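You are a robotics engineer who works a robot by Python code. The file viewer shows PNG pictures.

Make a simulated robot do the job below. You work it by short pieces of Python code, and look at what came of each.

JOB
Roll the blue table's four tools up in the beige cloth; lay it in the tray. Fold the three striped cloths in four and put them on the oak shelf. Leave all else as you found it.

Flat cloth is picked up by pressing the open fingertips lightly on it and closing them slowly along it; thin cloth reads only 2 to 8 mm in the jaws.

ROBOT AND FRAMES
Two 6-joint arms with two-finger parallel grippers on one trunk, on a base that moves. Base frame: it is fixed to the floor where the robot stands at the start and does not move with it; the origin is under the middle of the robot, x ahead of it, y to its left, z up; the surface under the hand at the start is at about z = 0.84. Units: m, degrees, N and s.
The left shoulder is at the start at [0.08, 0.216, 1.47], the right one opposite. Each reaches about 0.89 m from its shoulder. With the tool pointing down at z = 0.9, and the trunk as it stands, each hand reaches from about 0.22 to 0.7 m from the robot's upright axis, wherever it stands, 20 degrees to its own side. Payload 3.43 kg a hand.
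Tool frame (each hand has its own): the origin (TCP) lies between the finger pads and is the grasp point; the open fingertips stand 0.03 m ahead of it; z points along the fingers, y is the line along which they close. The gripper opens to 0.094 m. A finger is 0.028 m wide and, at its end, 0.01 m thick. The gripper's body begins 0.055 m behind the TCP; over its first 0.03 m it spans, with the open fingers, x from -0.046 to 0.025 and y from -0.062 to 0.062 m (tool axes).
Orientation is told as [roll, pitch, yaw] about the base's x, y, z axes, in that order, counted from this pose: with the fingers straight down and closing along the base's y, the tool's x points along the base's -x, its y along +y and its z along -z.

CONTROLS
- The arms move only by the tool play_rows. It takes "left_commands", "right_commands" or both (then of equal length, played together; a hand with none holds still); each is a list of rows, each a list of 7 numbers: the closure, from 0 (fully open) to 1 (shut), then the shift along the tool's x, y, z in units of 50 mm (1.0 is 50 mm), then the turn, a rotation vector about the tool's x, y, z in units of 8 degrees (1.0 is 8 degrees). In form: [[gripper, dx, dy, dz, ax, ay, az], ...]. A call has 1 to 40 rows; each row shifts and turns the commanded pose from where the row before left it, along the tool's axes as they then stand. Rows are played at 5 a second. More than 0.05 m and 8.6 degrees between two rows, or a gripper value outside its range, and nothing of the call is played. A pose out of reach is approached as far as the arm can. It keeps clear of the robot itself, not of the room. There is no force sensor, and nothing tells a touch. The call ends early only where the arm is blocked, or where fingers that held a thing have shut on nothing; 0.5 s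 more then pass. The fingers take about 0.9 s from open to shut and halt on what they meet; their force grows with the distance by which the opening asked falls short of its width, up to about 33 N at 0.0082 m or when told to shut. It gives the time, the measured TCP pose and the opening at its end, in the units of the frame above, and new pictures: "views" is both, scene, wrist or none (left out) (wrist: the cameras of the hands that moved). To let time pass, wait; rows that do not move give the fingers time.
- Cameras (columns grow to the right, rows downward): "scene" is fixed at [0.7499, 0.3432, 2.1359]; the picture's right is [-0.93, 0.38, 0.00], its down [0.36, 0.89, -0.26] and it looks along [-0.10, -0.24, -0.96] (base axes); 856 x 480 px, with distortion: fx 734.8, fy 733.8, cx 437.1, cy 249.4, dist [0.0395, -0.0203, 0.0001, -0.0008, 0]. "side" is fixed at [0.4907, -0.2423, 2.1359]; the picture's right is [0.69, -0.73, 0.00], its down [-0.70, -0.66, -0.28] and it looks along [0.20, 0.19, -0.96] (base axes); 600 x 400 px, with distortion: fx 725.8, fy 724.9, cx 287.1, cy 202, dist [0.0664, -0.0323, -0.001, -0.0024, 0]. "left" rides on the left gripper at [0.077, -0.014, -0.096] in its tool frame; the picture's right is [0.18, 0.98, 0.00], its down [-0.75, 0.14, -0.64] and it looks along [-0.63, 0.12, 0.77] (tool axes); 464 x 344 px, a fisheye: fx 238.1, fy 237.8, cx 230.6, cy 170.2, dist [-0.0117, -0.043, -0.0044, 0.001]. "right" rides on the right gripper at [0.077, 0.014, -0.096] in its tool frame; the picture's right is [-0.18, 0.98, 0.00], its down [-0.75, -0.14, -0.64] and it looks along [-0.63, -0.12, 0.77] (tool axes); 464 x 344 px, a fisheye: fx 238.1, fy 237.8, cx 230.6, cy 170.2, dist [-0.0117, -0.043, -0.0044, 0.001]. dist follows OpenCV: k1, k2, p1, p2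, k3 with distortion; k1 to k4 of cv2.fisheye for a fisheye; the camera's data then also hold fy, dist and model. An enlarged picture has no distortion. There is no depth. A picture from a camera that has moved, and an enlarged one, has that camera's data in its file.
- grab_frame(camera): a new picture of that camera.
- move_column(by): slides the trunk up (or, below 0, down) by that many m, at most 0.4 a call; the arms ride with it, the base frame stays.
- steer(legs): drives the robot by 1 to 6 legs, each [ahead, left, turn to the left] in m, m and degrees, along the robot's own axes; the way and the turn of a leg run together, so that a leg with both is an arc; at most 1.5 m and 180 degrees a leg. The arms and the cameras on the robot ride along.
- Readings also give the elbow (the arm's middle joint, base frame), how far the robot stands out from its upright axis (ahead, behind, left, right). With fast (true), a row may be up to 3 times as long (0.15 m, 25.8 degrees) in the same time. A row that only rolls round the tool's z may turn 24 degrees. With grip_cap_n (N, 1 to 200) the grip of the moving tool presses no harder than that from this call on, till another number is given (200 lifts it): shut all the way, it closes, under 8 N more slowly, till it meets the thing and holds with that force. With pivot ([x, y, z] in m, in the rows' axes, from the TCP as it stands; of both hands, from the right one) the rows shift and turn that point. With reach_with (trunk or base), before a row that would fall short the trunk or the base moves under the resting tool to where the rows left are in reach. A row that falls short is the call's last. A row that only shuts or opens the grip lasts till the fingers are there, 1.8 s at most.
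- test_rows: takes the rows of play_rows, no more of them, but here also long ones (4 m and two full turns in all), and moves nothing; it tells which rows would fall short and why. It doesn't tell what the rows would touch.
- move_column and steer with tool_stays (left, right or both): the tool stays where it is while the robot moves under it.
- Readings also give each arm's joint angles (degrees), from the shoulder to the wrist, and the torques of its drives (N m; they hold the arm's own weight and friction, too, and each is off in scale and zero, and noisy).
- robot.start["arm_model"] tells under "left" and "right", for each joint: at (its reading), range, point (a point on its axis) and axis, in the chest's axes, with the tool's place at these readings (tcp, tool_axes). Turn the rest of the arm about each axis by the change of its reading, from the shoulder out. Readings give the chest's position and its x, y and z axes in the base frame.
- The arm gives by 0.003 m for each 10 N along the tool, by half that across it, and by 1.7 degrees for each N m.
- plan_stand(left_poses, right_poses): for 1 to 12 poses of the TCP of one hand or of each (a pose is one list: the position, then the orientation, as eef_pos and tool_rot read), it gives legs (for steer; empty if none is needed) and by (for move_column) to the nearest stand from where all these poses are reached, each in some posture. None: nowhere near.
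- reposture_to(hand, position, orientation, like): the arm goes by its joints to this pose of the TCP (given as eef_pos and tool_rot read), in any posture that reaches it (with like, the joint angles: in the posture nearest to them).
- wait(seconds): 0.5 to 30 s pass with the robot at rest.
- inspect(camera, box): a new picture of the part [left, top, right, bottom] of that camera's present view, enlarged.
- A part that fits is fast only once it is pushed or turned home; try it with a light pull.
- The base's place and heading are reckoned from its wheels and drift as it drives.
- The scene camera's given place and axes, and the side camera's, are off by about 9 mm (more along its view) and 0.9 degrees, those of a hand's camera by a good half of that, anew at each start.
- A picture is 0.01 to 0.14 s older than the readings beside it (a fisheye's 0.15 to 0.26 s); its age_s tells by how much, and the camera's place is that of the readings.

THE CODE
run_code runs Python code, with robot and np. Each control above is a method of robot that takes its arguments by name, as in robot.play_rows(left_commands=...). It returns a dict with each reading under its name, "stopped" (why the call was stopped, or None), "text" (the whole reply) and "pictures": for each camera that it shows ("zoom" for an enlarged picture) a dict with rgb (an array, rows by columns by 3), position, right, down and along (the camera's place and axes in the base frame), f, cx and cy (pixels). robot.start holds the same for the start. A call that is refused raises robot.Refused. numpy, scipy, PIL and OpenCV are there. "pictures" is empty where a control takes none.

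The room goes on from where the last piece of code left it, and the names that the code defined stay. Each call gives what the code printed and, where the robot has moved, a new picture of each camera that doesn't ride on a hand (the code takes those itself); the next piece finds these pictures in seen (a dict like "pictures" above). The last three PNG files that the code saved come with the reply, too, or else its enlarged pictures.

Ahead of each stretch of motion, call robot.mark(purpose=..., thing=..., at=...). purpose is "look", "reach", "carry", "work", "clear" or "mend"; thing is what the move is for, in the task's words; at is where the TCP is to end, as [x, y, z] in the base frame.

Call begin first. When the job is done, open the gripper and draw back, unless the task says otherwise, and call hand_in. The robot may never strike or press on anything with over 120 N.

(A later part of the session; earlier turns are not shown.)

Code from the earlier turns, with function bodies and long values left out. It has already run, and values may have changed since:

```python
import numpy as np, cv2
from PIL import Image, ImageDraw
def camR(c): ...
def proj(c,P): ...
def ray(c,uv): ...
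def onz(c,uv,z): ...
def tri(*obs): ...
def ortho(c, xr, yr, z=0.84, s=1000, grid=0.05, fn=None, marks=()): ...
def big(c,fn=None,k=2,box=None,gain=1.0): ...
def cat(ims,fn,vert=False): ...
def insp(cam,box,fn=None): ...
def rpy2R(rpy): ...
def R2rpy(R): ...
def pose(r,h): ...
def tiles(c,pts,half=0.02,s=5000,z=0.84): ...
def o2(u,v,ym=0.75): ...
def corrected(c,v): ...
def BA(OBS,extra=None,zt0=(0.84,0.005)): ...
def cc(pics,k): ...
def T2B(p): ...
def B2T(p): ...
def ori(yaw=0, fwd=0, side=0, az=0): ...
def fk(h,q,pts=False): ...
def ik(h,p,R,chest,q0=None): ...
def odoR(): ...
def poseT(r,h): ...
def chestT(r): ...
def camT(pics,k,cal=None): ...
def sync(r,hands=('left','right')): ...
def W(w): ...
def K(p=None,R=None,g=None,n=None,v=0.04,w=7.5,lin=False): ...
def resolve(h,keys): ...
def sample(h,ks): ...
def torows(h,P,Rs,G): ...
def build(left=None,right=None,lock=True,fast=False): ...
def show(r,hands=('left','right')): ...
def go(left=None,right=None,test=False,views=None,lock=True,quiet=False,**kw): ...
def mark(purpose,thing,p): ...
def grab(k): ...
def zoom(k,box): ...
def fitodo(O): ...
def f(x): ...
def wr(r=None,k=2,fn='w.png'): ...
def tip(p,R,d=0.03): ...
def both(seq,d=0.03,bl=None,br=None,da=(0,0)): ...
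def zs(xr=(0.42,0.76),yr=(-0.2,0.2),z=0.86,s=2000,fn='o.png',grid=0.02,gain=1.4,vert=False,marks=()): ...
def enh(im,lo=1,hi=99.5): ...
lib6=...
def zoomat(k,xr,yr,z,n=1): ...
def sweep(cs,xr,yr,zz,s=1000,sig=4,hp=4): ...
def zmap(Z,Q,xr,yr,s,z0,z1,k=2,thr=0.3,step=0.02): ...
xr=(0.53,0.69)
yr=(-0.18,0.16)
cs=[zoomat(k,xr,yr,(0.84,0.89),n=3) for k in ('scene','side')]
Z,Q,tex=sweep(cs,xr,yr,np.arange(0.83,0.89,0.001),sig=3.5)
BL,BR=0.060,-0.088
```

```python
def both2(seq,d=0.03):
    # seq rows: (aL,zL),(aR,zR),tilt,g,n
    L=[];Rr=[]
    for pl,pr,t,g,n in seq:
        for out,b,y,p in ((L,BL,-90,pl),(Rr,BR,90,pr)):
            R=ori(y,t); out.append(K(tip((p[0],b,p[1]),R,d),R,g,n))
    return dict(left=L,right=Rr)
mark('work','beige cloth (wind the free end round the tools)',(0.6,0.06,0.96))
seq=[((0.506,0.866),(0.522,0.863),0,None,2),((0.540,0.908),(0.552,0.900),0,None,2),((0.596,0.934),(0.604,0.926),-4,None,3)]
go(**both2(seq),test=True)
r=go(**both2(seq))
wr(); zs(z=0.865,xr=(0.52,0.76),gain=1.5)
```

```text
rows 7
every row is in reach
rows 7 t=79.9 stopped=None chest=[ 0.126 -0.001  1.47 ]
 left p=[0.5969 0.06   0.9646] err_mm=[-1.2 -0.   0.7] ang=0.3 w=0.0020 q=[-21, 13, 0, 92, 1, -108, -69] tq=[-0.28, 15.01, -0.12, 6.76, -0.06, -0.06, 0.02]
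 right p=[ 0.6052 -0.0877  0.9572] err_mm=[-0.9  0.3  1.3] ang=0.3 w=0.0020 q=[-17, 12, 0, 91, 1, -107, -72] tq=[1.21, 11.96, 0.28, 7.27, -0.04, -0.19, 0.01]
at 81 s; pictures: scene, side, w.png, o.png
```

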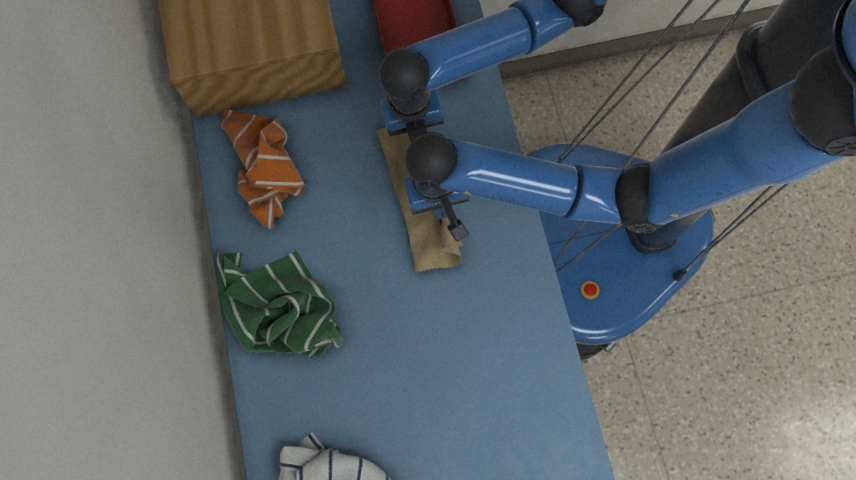

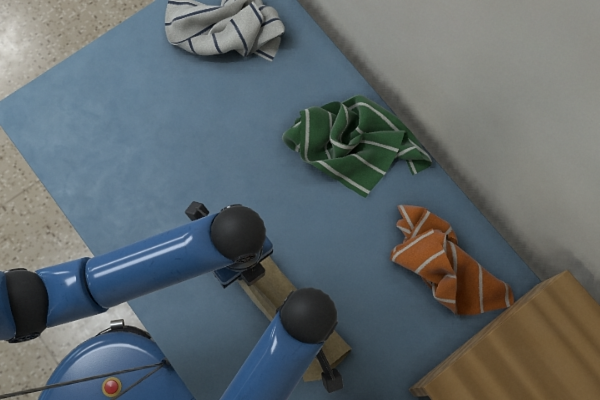

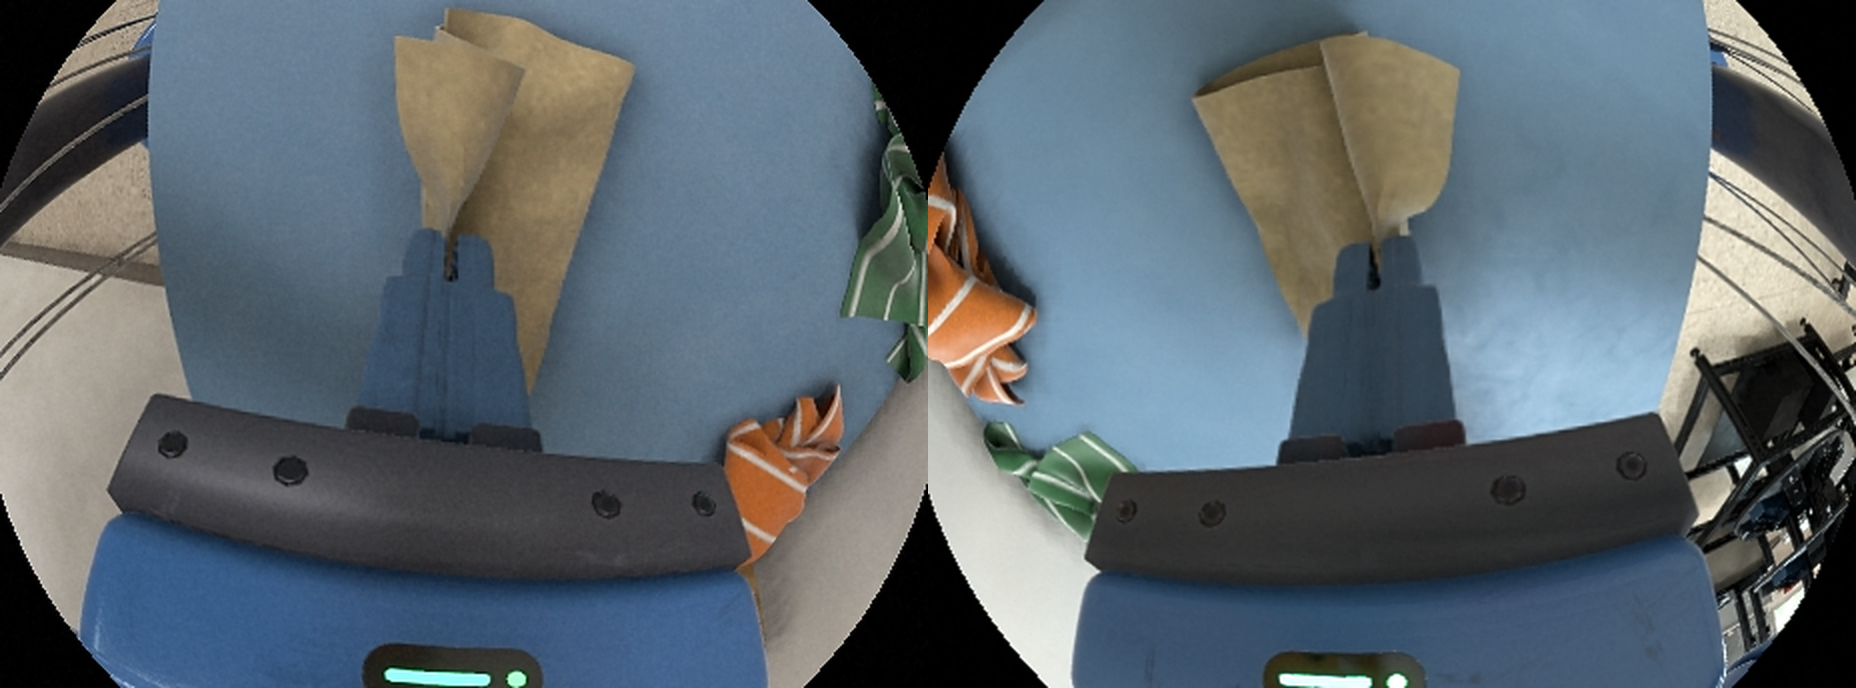

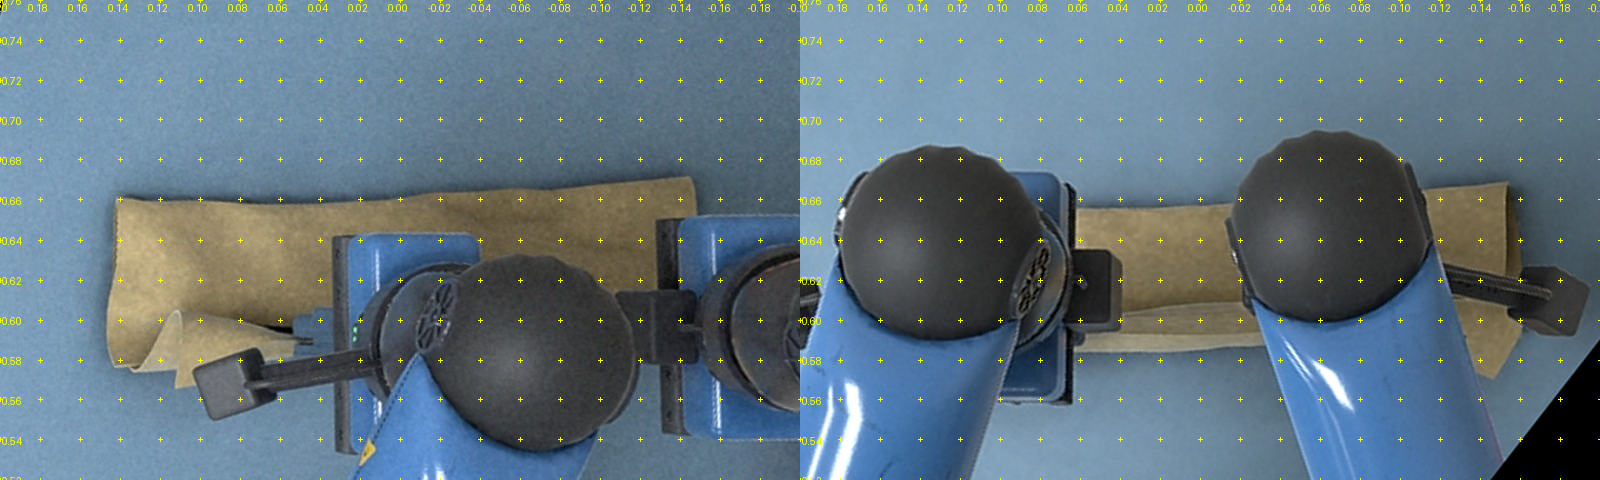

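```python
seq=[((0.616,0.954),(0.624,0.948),-3,None,3),((0.634,0.972),(0.642,0.966),-2,None,3)]
go(**both2(seq),test=True)
r=go(**both2(seq))
wr(); zs(z=0.865,xr=(0.54,0.78),gain=1.5)
a=zoom('left',(150,0,340,190)); b=zoom('right',(110,0,300,190))
cat([enh(a['rgb']).resize((800,int(800*a['rgb'].shape[0]/a['rgb'].shape[1]))),enh(b['rgb']).resize((800,int(800*b['rgb'].shape[0]/b['rgb'].shape[1])))],'z1.png')
```

```text
rows 6
every row is in reach
rows 6 t=82.5 stopped=None chest=[ 0.127 -0.002  1.47 ]
 left p=[0.6345 0.0601 1.0022] err_mm=[-0.6  0.1  0.2] ang=0.3 w=0.0020 q=[-20, 18, 0, 91, 1, -111, -70] tq=[-0.28, 16.88, 0.11, 6.88, 0.03, -0.05, 0.05]
 right p=[ 0.6431 -0.0882  0.9965] err_mm=[ 0.  -0.2  0.5] ang=0.3 w=0.0020 q=[-16, 18, 0, 90, 1, -110, -74] tq=[1.46, 13.69, 0.3, 7.09, -0.07, -0.16, -0.04]
at 83 s; pictures: scene, side, w.png, o.png, z1.png
```

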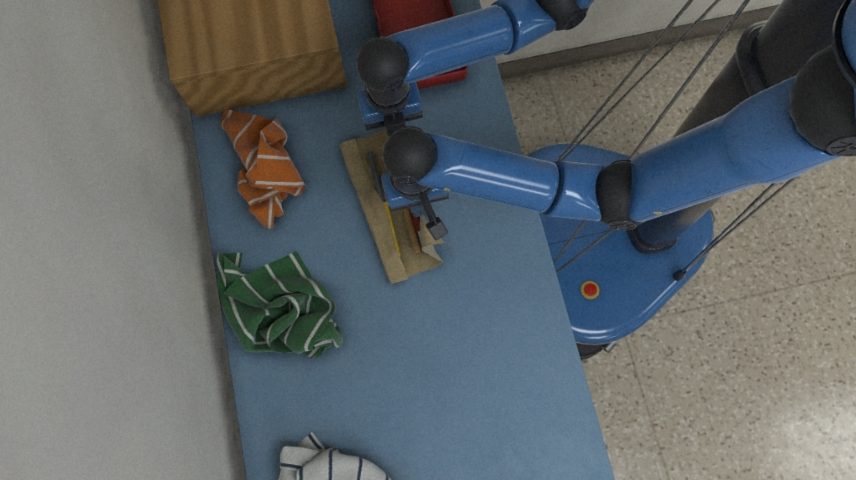

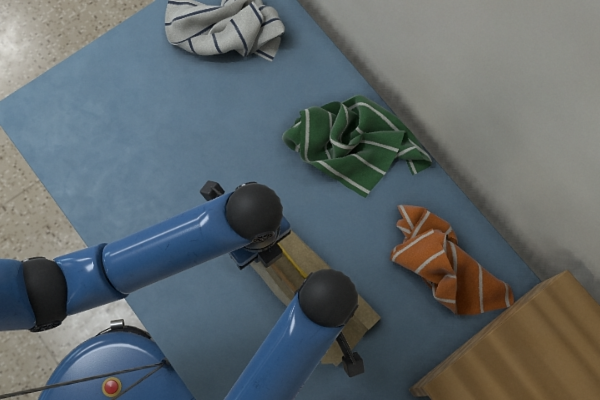

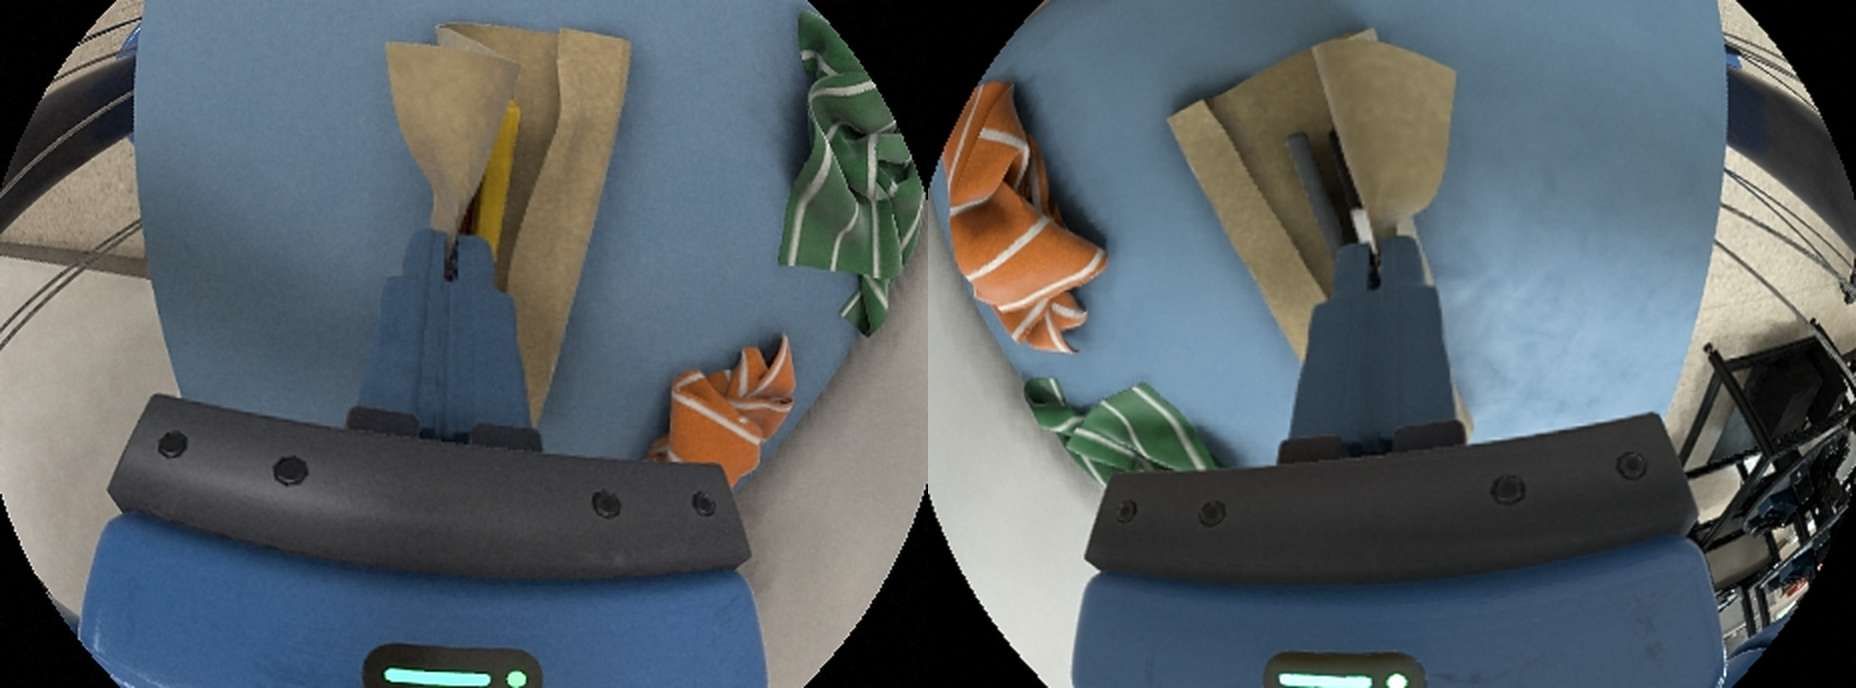

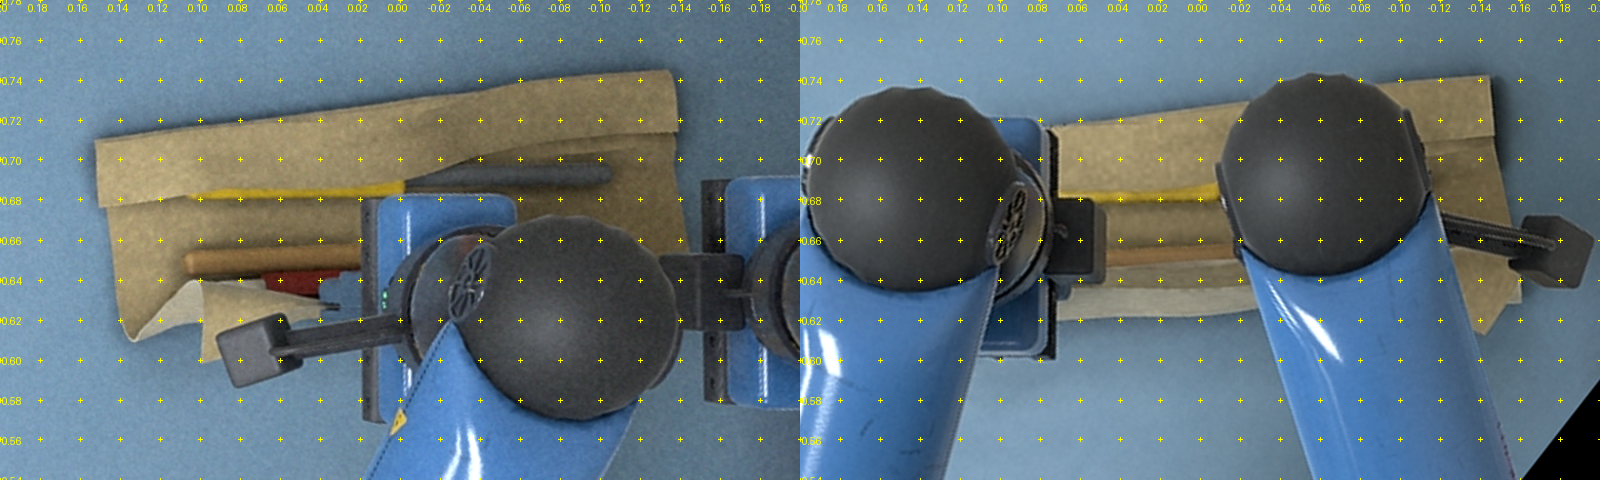

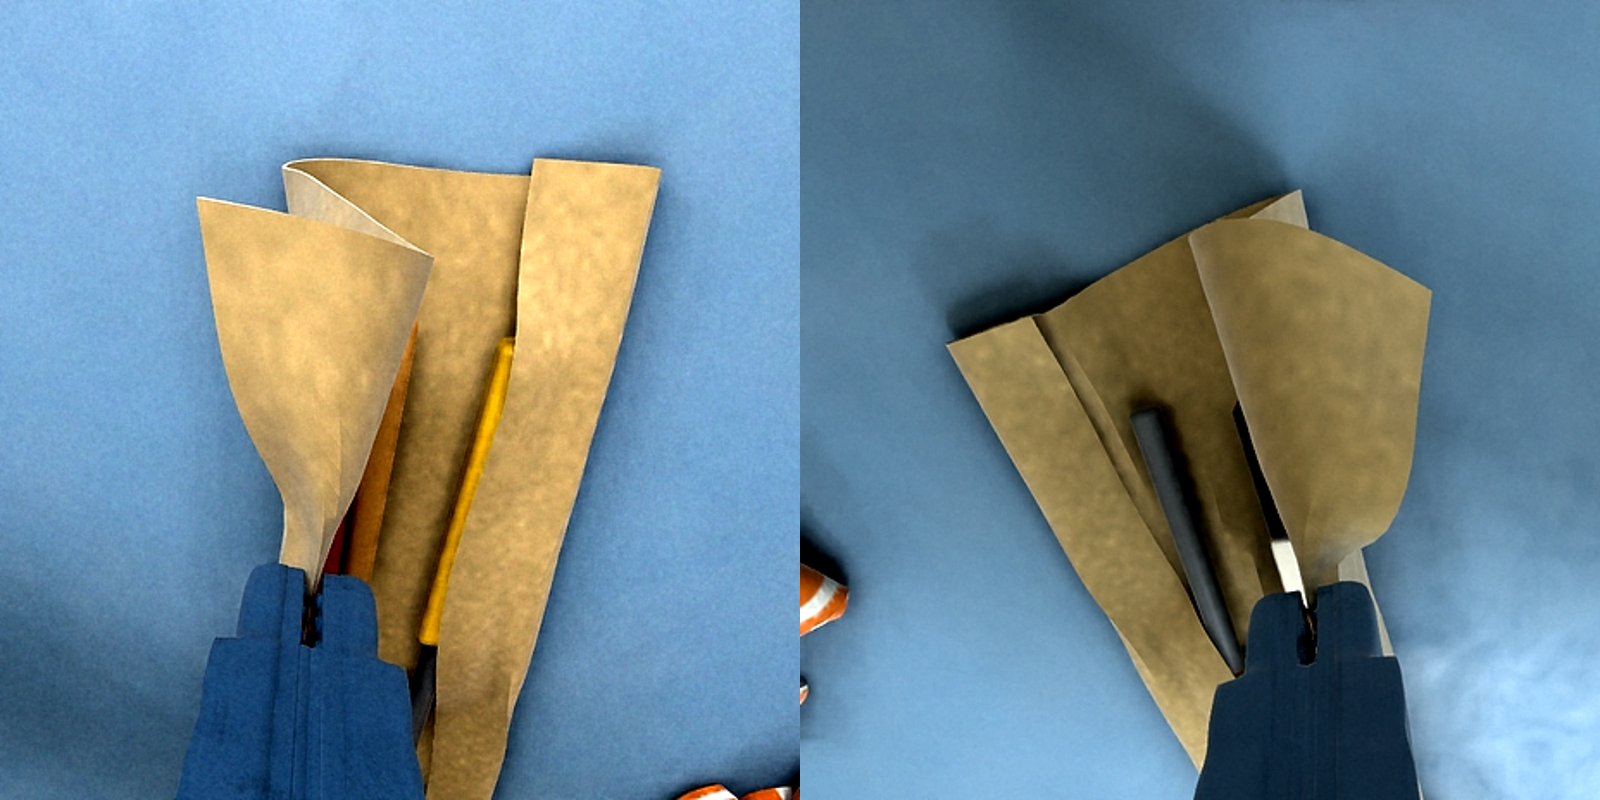

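```python
mark('mend','beige cloth (lay the near edge flat)',(0.495,0.06,0.875))
seq=[((0.600,0.960),(0.608,0.954),0,None,2),((0.545,0.925),(0.555,0.918),0,None,3),((0.508,0.875),(0.520,0.872),0,None,3),((0.492,0.847),(0.505,0.847),0,None,2)]
r=go(**both2(seq))
wr(); zs(z=0.855,xr=(0.44,0.78),gain=1.5)
```

```text
rows 10 t=85.7 stopped=None chest=[ 0.127 -0.001  1.47 ]
 left p=[0.4918 0.06   0.8772] err_mm=[-0.2 -0.   0.2] ang=0.2 w=0.0020 q=[-28, -5, 0, 98, 0, -92, -62] tq=[-0.08, 7.8, 0.08, 6.61, 0.12, -0.19, -0.08]
 right p=[ 0.5045 -0.0881  0.8772] err_mm=[-0.5 -0.1  0.2] ang=0.3 w=0.0020 q=[-23, -5, 0, 98, 0, -92, -67] tq=[1.47, 6.77, 0.34, 7.08, 0.06, -0.32, -0.04]
at 86 s; pictures: scene, side, w.png, o.png
```

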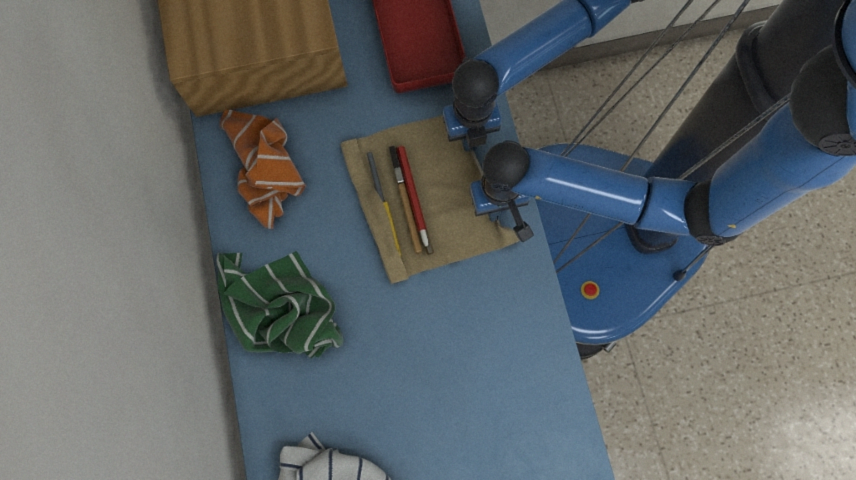

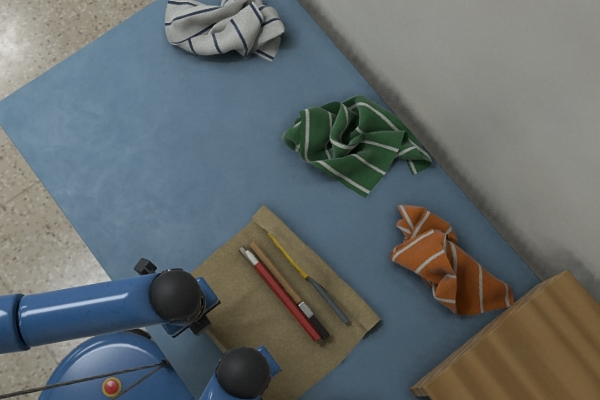

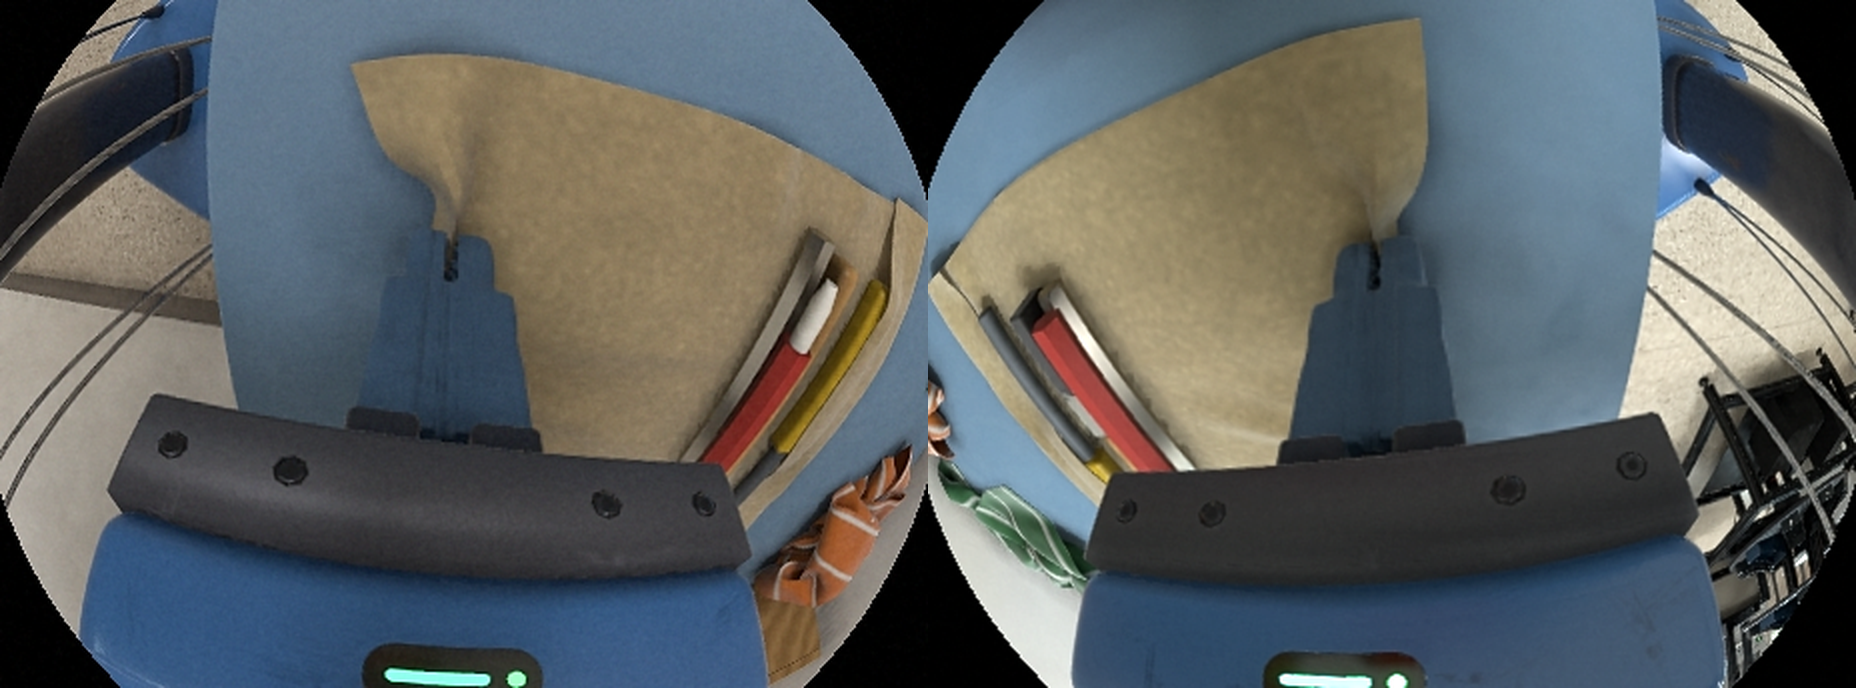

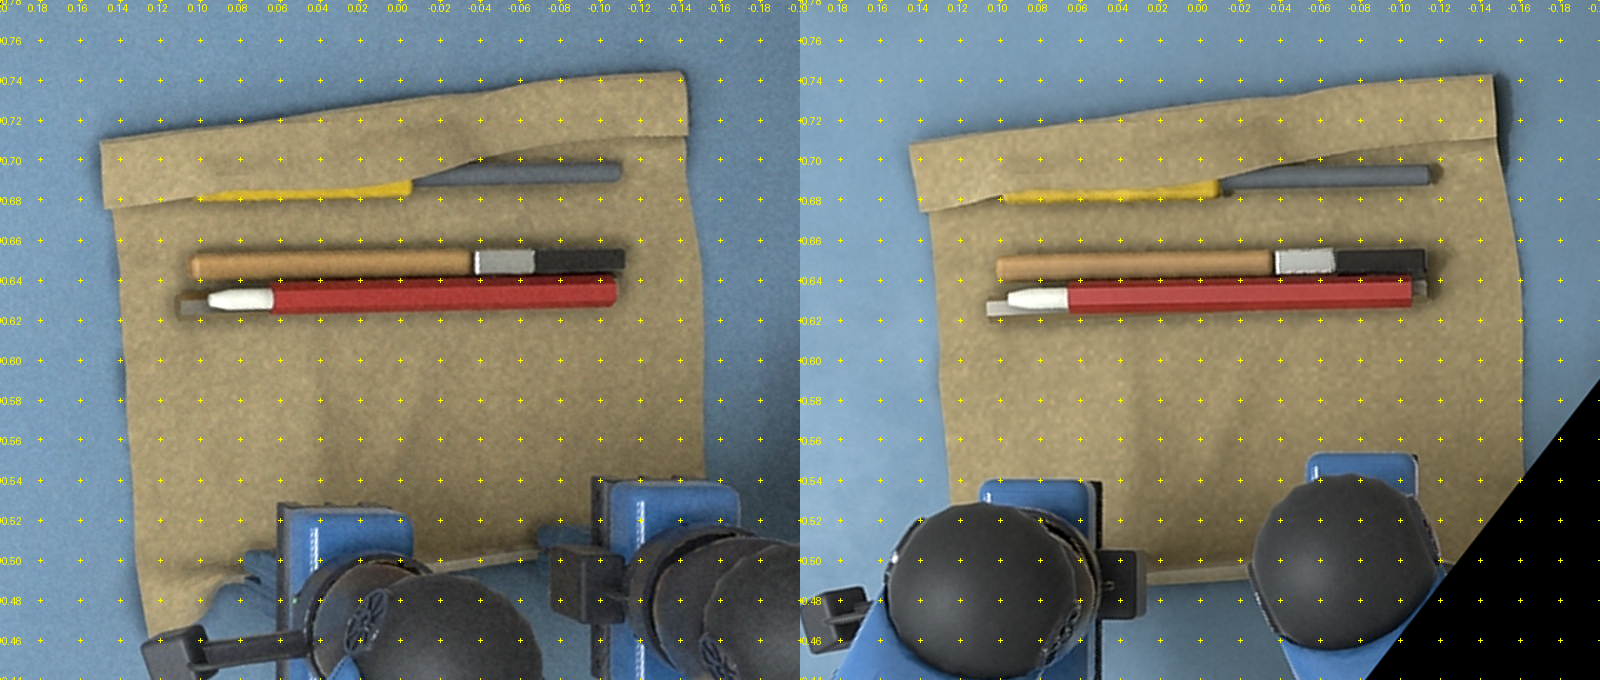

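```python
xr=(0.60,0.76); yr=(-0.17,0.16)
cs=[zoomat(k,xr,yr,(0.84,0.87),n=3) for k in ('scene','side')]
Z,Q,tex=sweep(cs,xr,yr,np.arange(0.828,0.872,0.001),sig=2.5)
zmap(Z+0.004,Q,xr,yr,1000,0.835,0.87,k=4,step=0.01).save('zm.png')
cat([enh(ortho(c,xr,yr,z=0.846,s=4000,grid=0.01)) for c in cs],'o1.png',vert=True)
b=zoom('right',(0,90,110,240)); enh(b['rgb']).resize((1000,int(1000*b['rgb'].shape[0]/b['rgb'].shape[1]))).save('z1.png')
```

```text
at 86 s; pictures: zm.png, o1.png, z1.png
```

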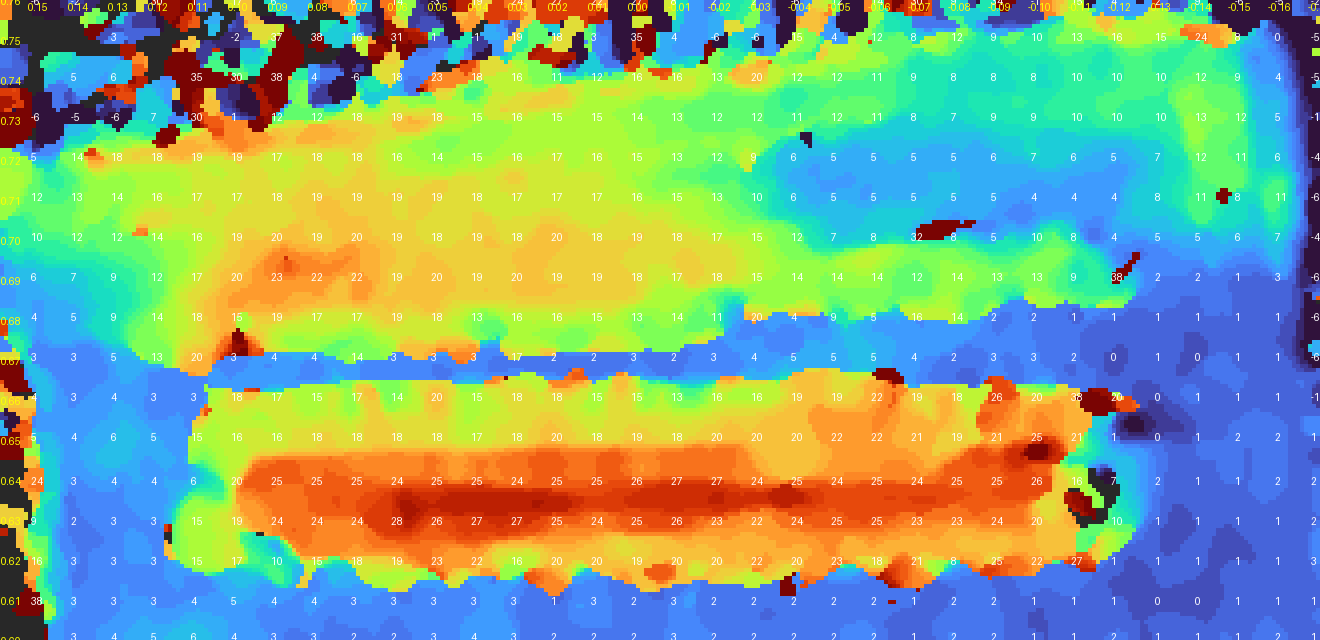

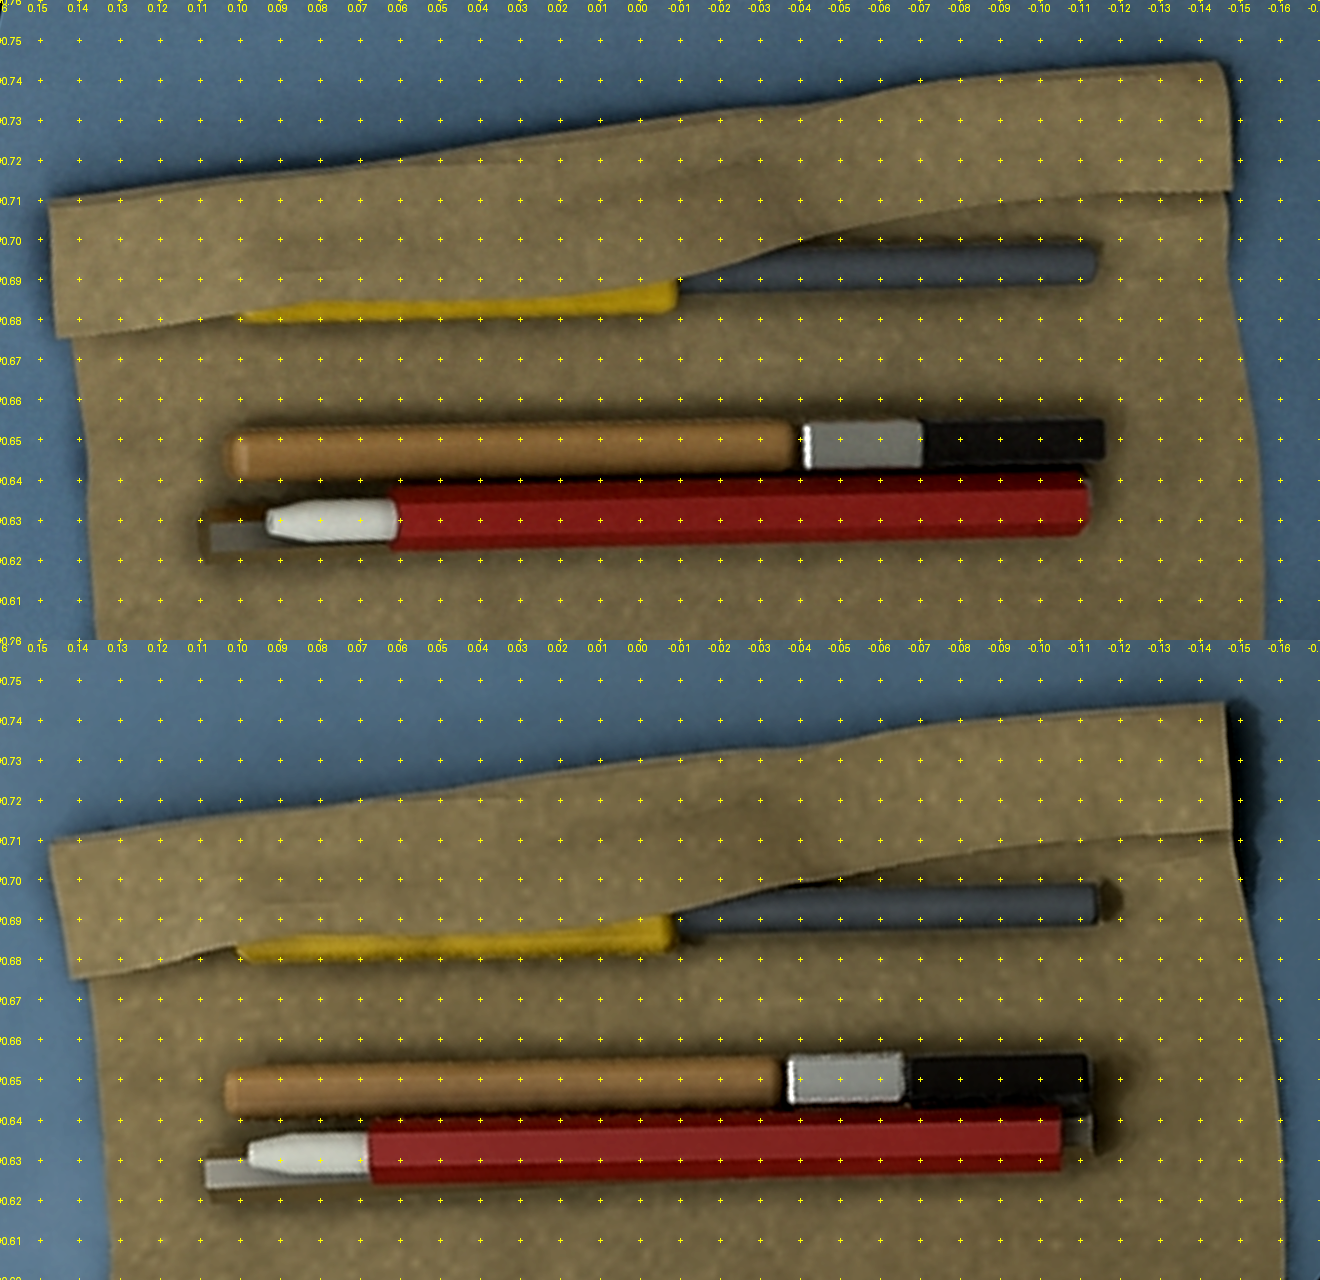

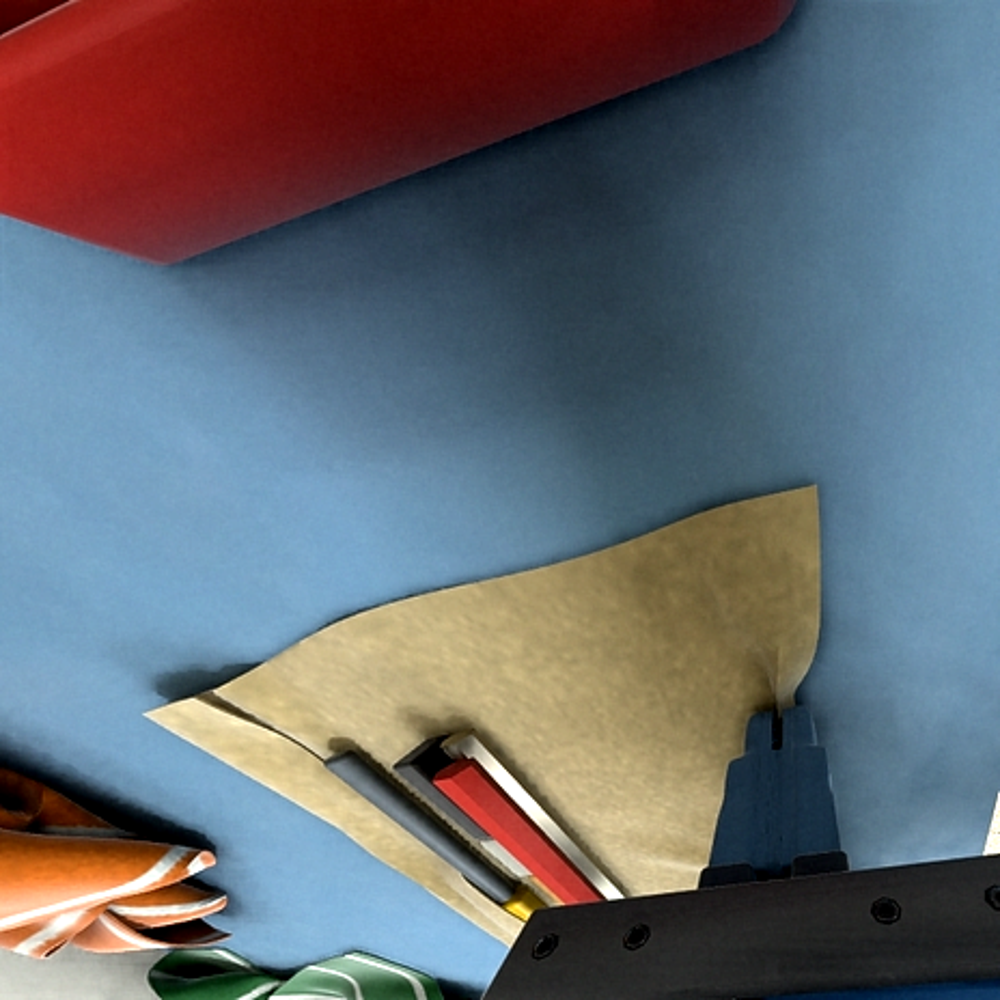

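```python
mark('clear','beige cloth',(0.5,-0.088,0.9))
r=go(right=[K(g=W(0.02),n=1)],quiet=True)
mark('reach','thermometer',(0.692,-0.093,0.8738))
r=go(right=[K((0.51,-0.088,0.905),n=2),K((0.62,-0.091,0.925),ori(91.5),W(0.017),n=4),K((0.6925,-0.093,0.90),ori(92),n=3),K((0.6925,-0.093,0.8738),n=3)])
big(grab('right'),'w0.png',k=2,gain=1.3)
r=go(right=[K(g=1,n=1)])
big(grab('right'),'w.png',k=2,gain=1.3)
```

```text
rows 12 t=89.4 stopped=None chest=[ 0.127 -0.001  1.47 ]
 right p=[ 0.6921 -0.093   0.8746] err_mm=[-0.4 -0.   0.8] ang=0.3 w=0.0170 q=[-14, 26, 0, 56, 0, -82, -78] tq=[1.52, 15.33, 0.27, 7.15, -0.02, -0.3, -0.03]
rows 1 t=90.6 stopped=None chest=[ 0.127 -0.001  1.47 ]
 right p=[ 0.6919 -0.093   0.8742] err_mm=[-0.6  0.   0.4] ang=0.3 w=0.0096 q=[-14, 26, 0, 56, 0, -82, -78] tq=[1.5, 15.91, 0.37, 6.49, -0.1, -0.19, -0.07]
at 91 s; pictures: scene, side, w0.png, w.png
```

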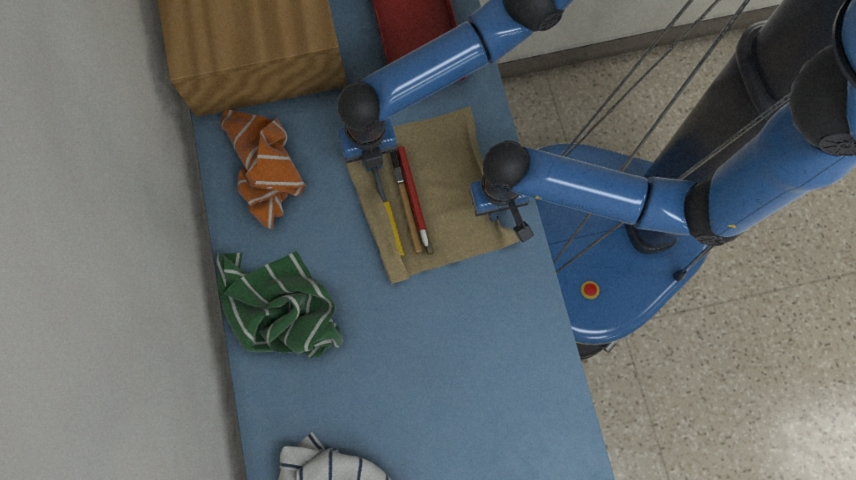

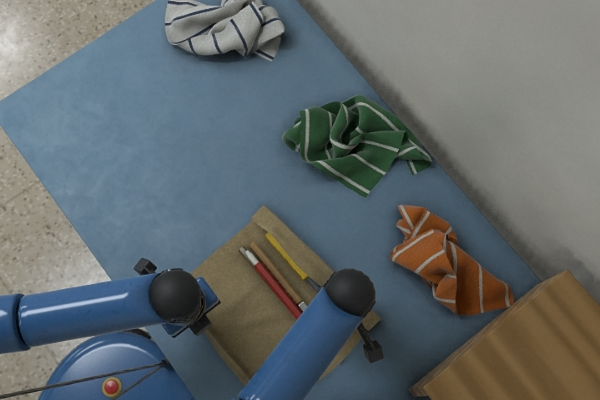

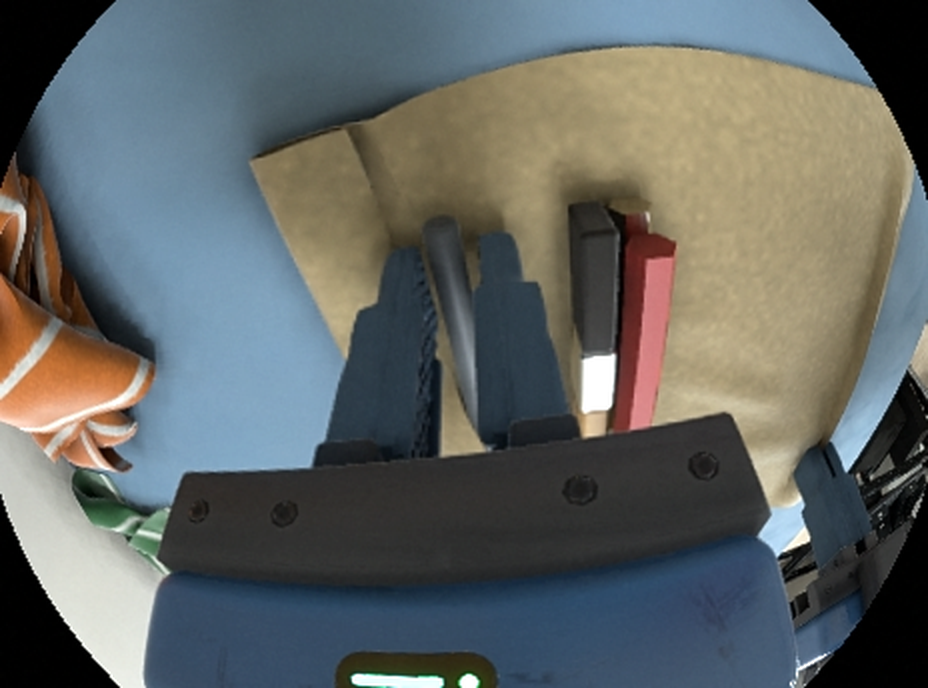

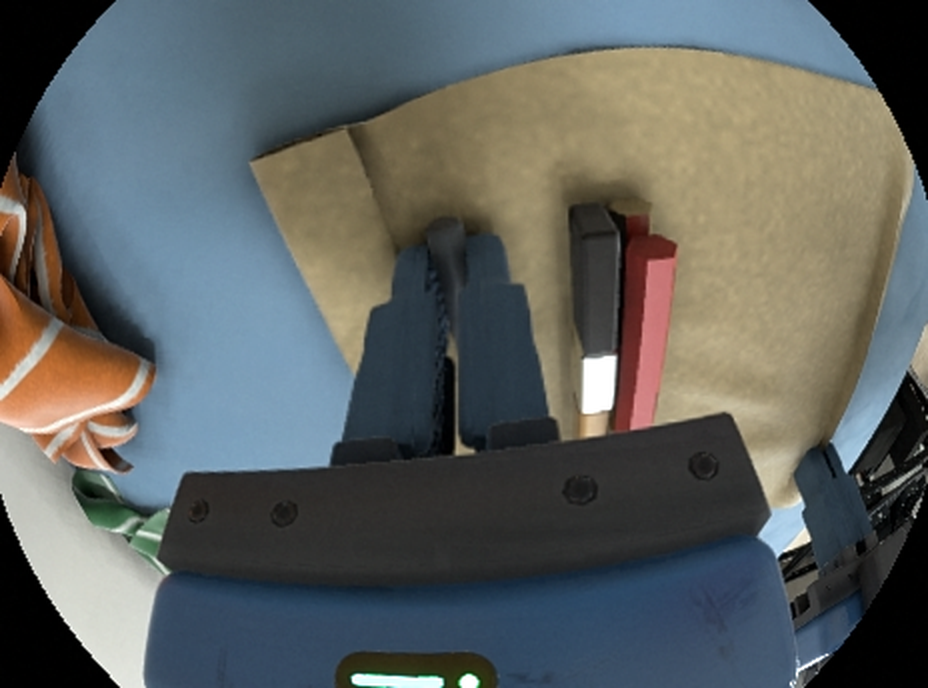

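```python
mark('mend','beige cloth (brush the hem open)',(0.768,-0.093,0.878))
keys=[K((0.715,-0.093,0.8755),ori(92,1),n=2),K((0.768,-0.093,0.877),ori(93,9),n=5)]
go(right=keys,test=True)
r=go(right=keys)
big(grab('right'),'w.png',k=2,gain=1.3); zs(z=0.845,xr=(0.56,0.82),gain=1.5)
```

```text
rows 7
every row is in reach
rows 7 t=92.5 stopped=None chest=[ 0.127 -0.001  1.47 ]
 right p=[ 0.7674 -0.0928  0.8783] err_mm=[-0.6  0.2  1.3] ang=0.2 w=0.0096 q=[-13, 37, 0, 38, -2, -66, -79] tq=[1.17, 17.81, 0.33, 6.95, -0.11, -0.04, -0.01]
at 92 s; pictures: scene, side, w.png, o.png
```

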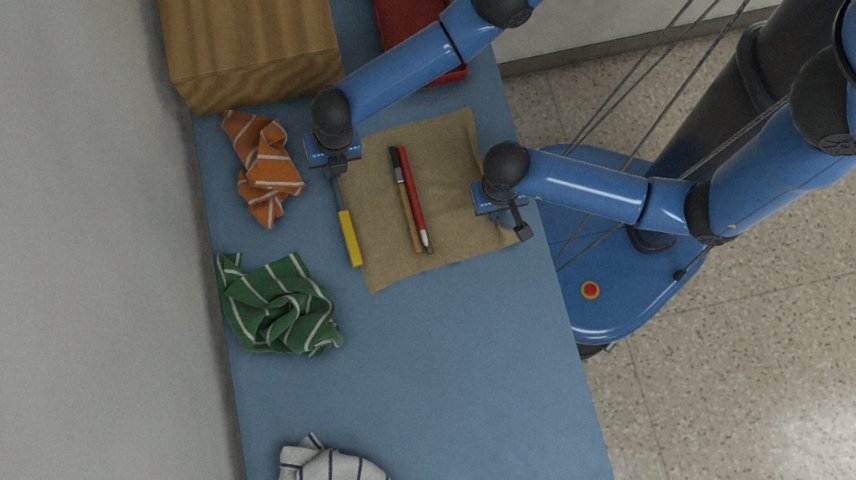

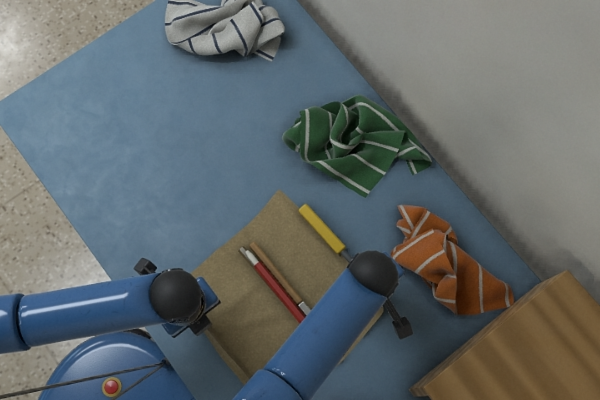

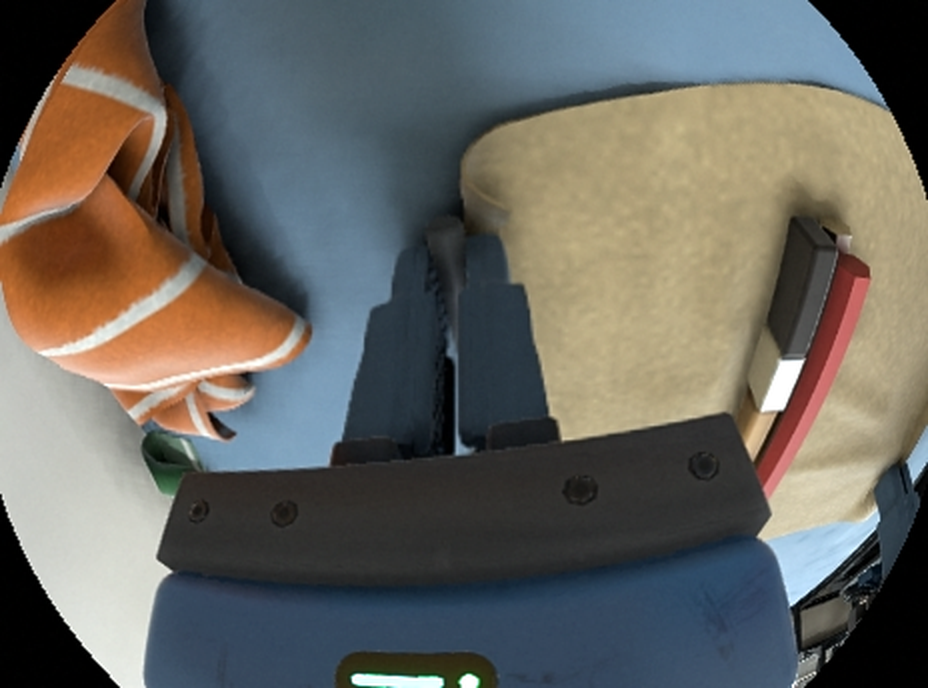

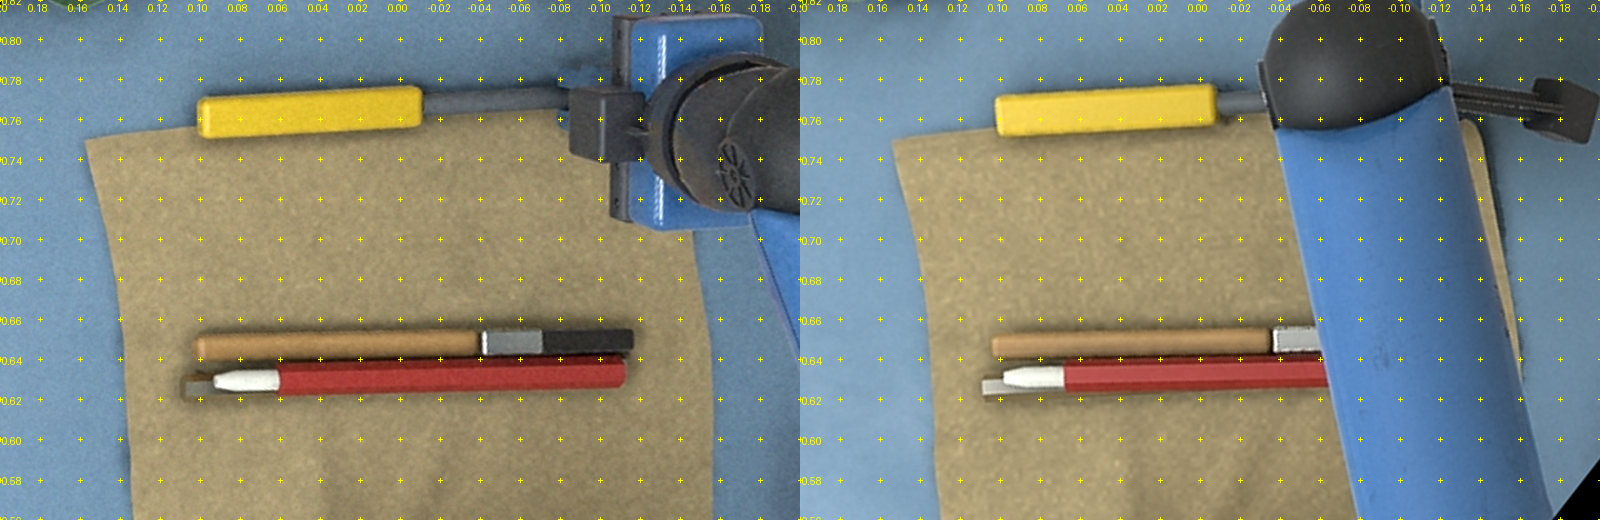

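```python
mark('carry','thermometer',(0.652,-0.093,0.899))
keys=[K((0.760,-0.093,0.905),ori(92.5,7),n=2),K((0.70,-0.093,0.915),ori(91.5,2),n=3),K((0.659,-0.092,0.906),ori(91.3,0,-2),n=3),K((0.656,-0.0915,0.899),ori(91.3,0,-2.5),n=2),K((0.6518,-0.0915,0.899),n=2)]
r=go(right=keys)
big(grab('right'),'w.png',k=2,gain=1.3); zs(z=0.865,xr=(0.58,0.80),yr=(-0.17,0.17),gain=1.5,s=3500,vert=True,grid=0.01)
```

```text
rows 12 t=95.3 stopped=None chest=[ 0.127 -0.001  1.47 ]
 right p=[ 0.6521 -0.091   0.8993] err_mm=[0.3 0.5 0.3] ang=0.1 w=0.0096 q=[-17, 18, 0, 73, -2, -92, -74] tq=[1.17, 13.92, 0.36, 7.0, -0.11, -0.23, 0.01]
at 95 s; pictures: scene, side, w.png, o.png
```

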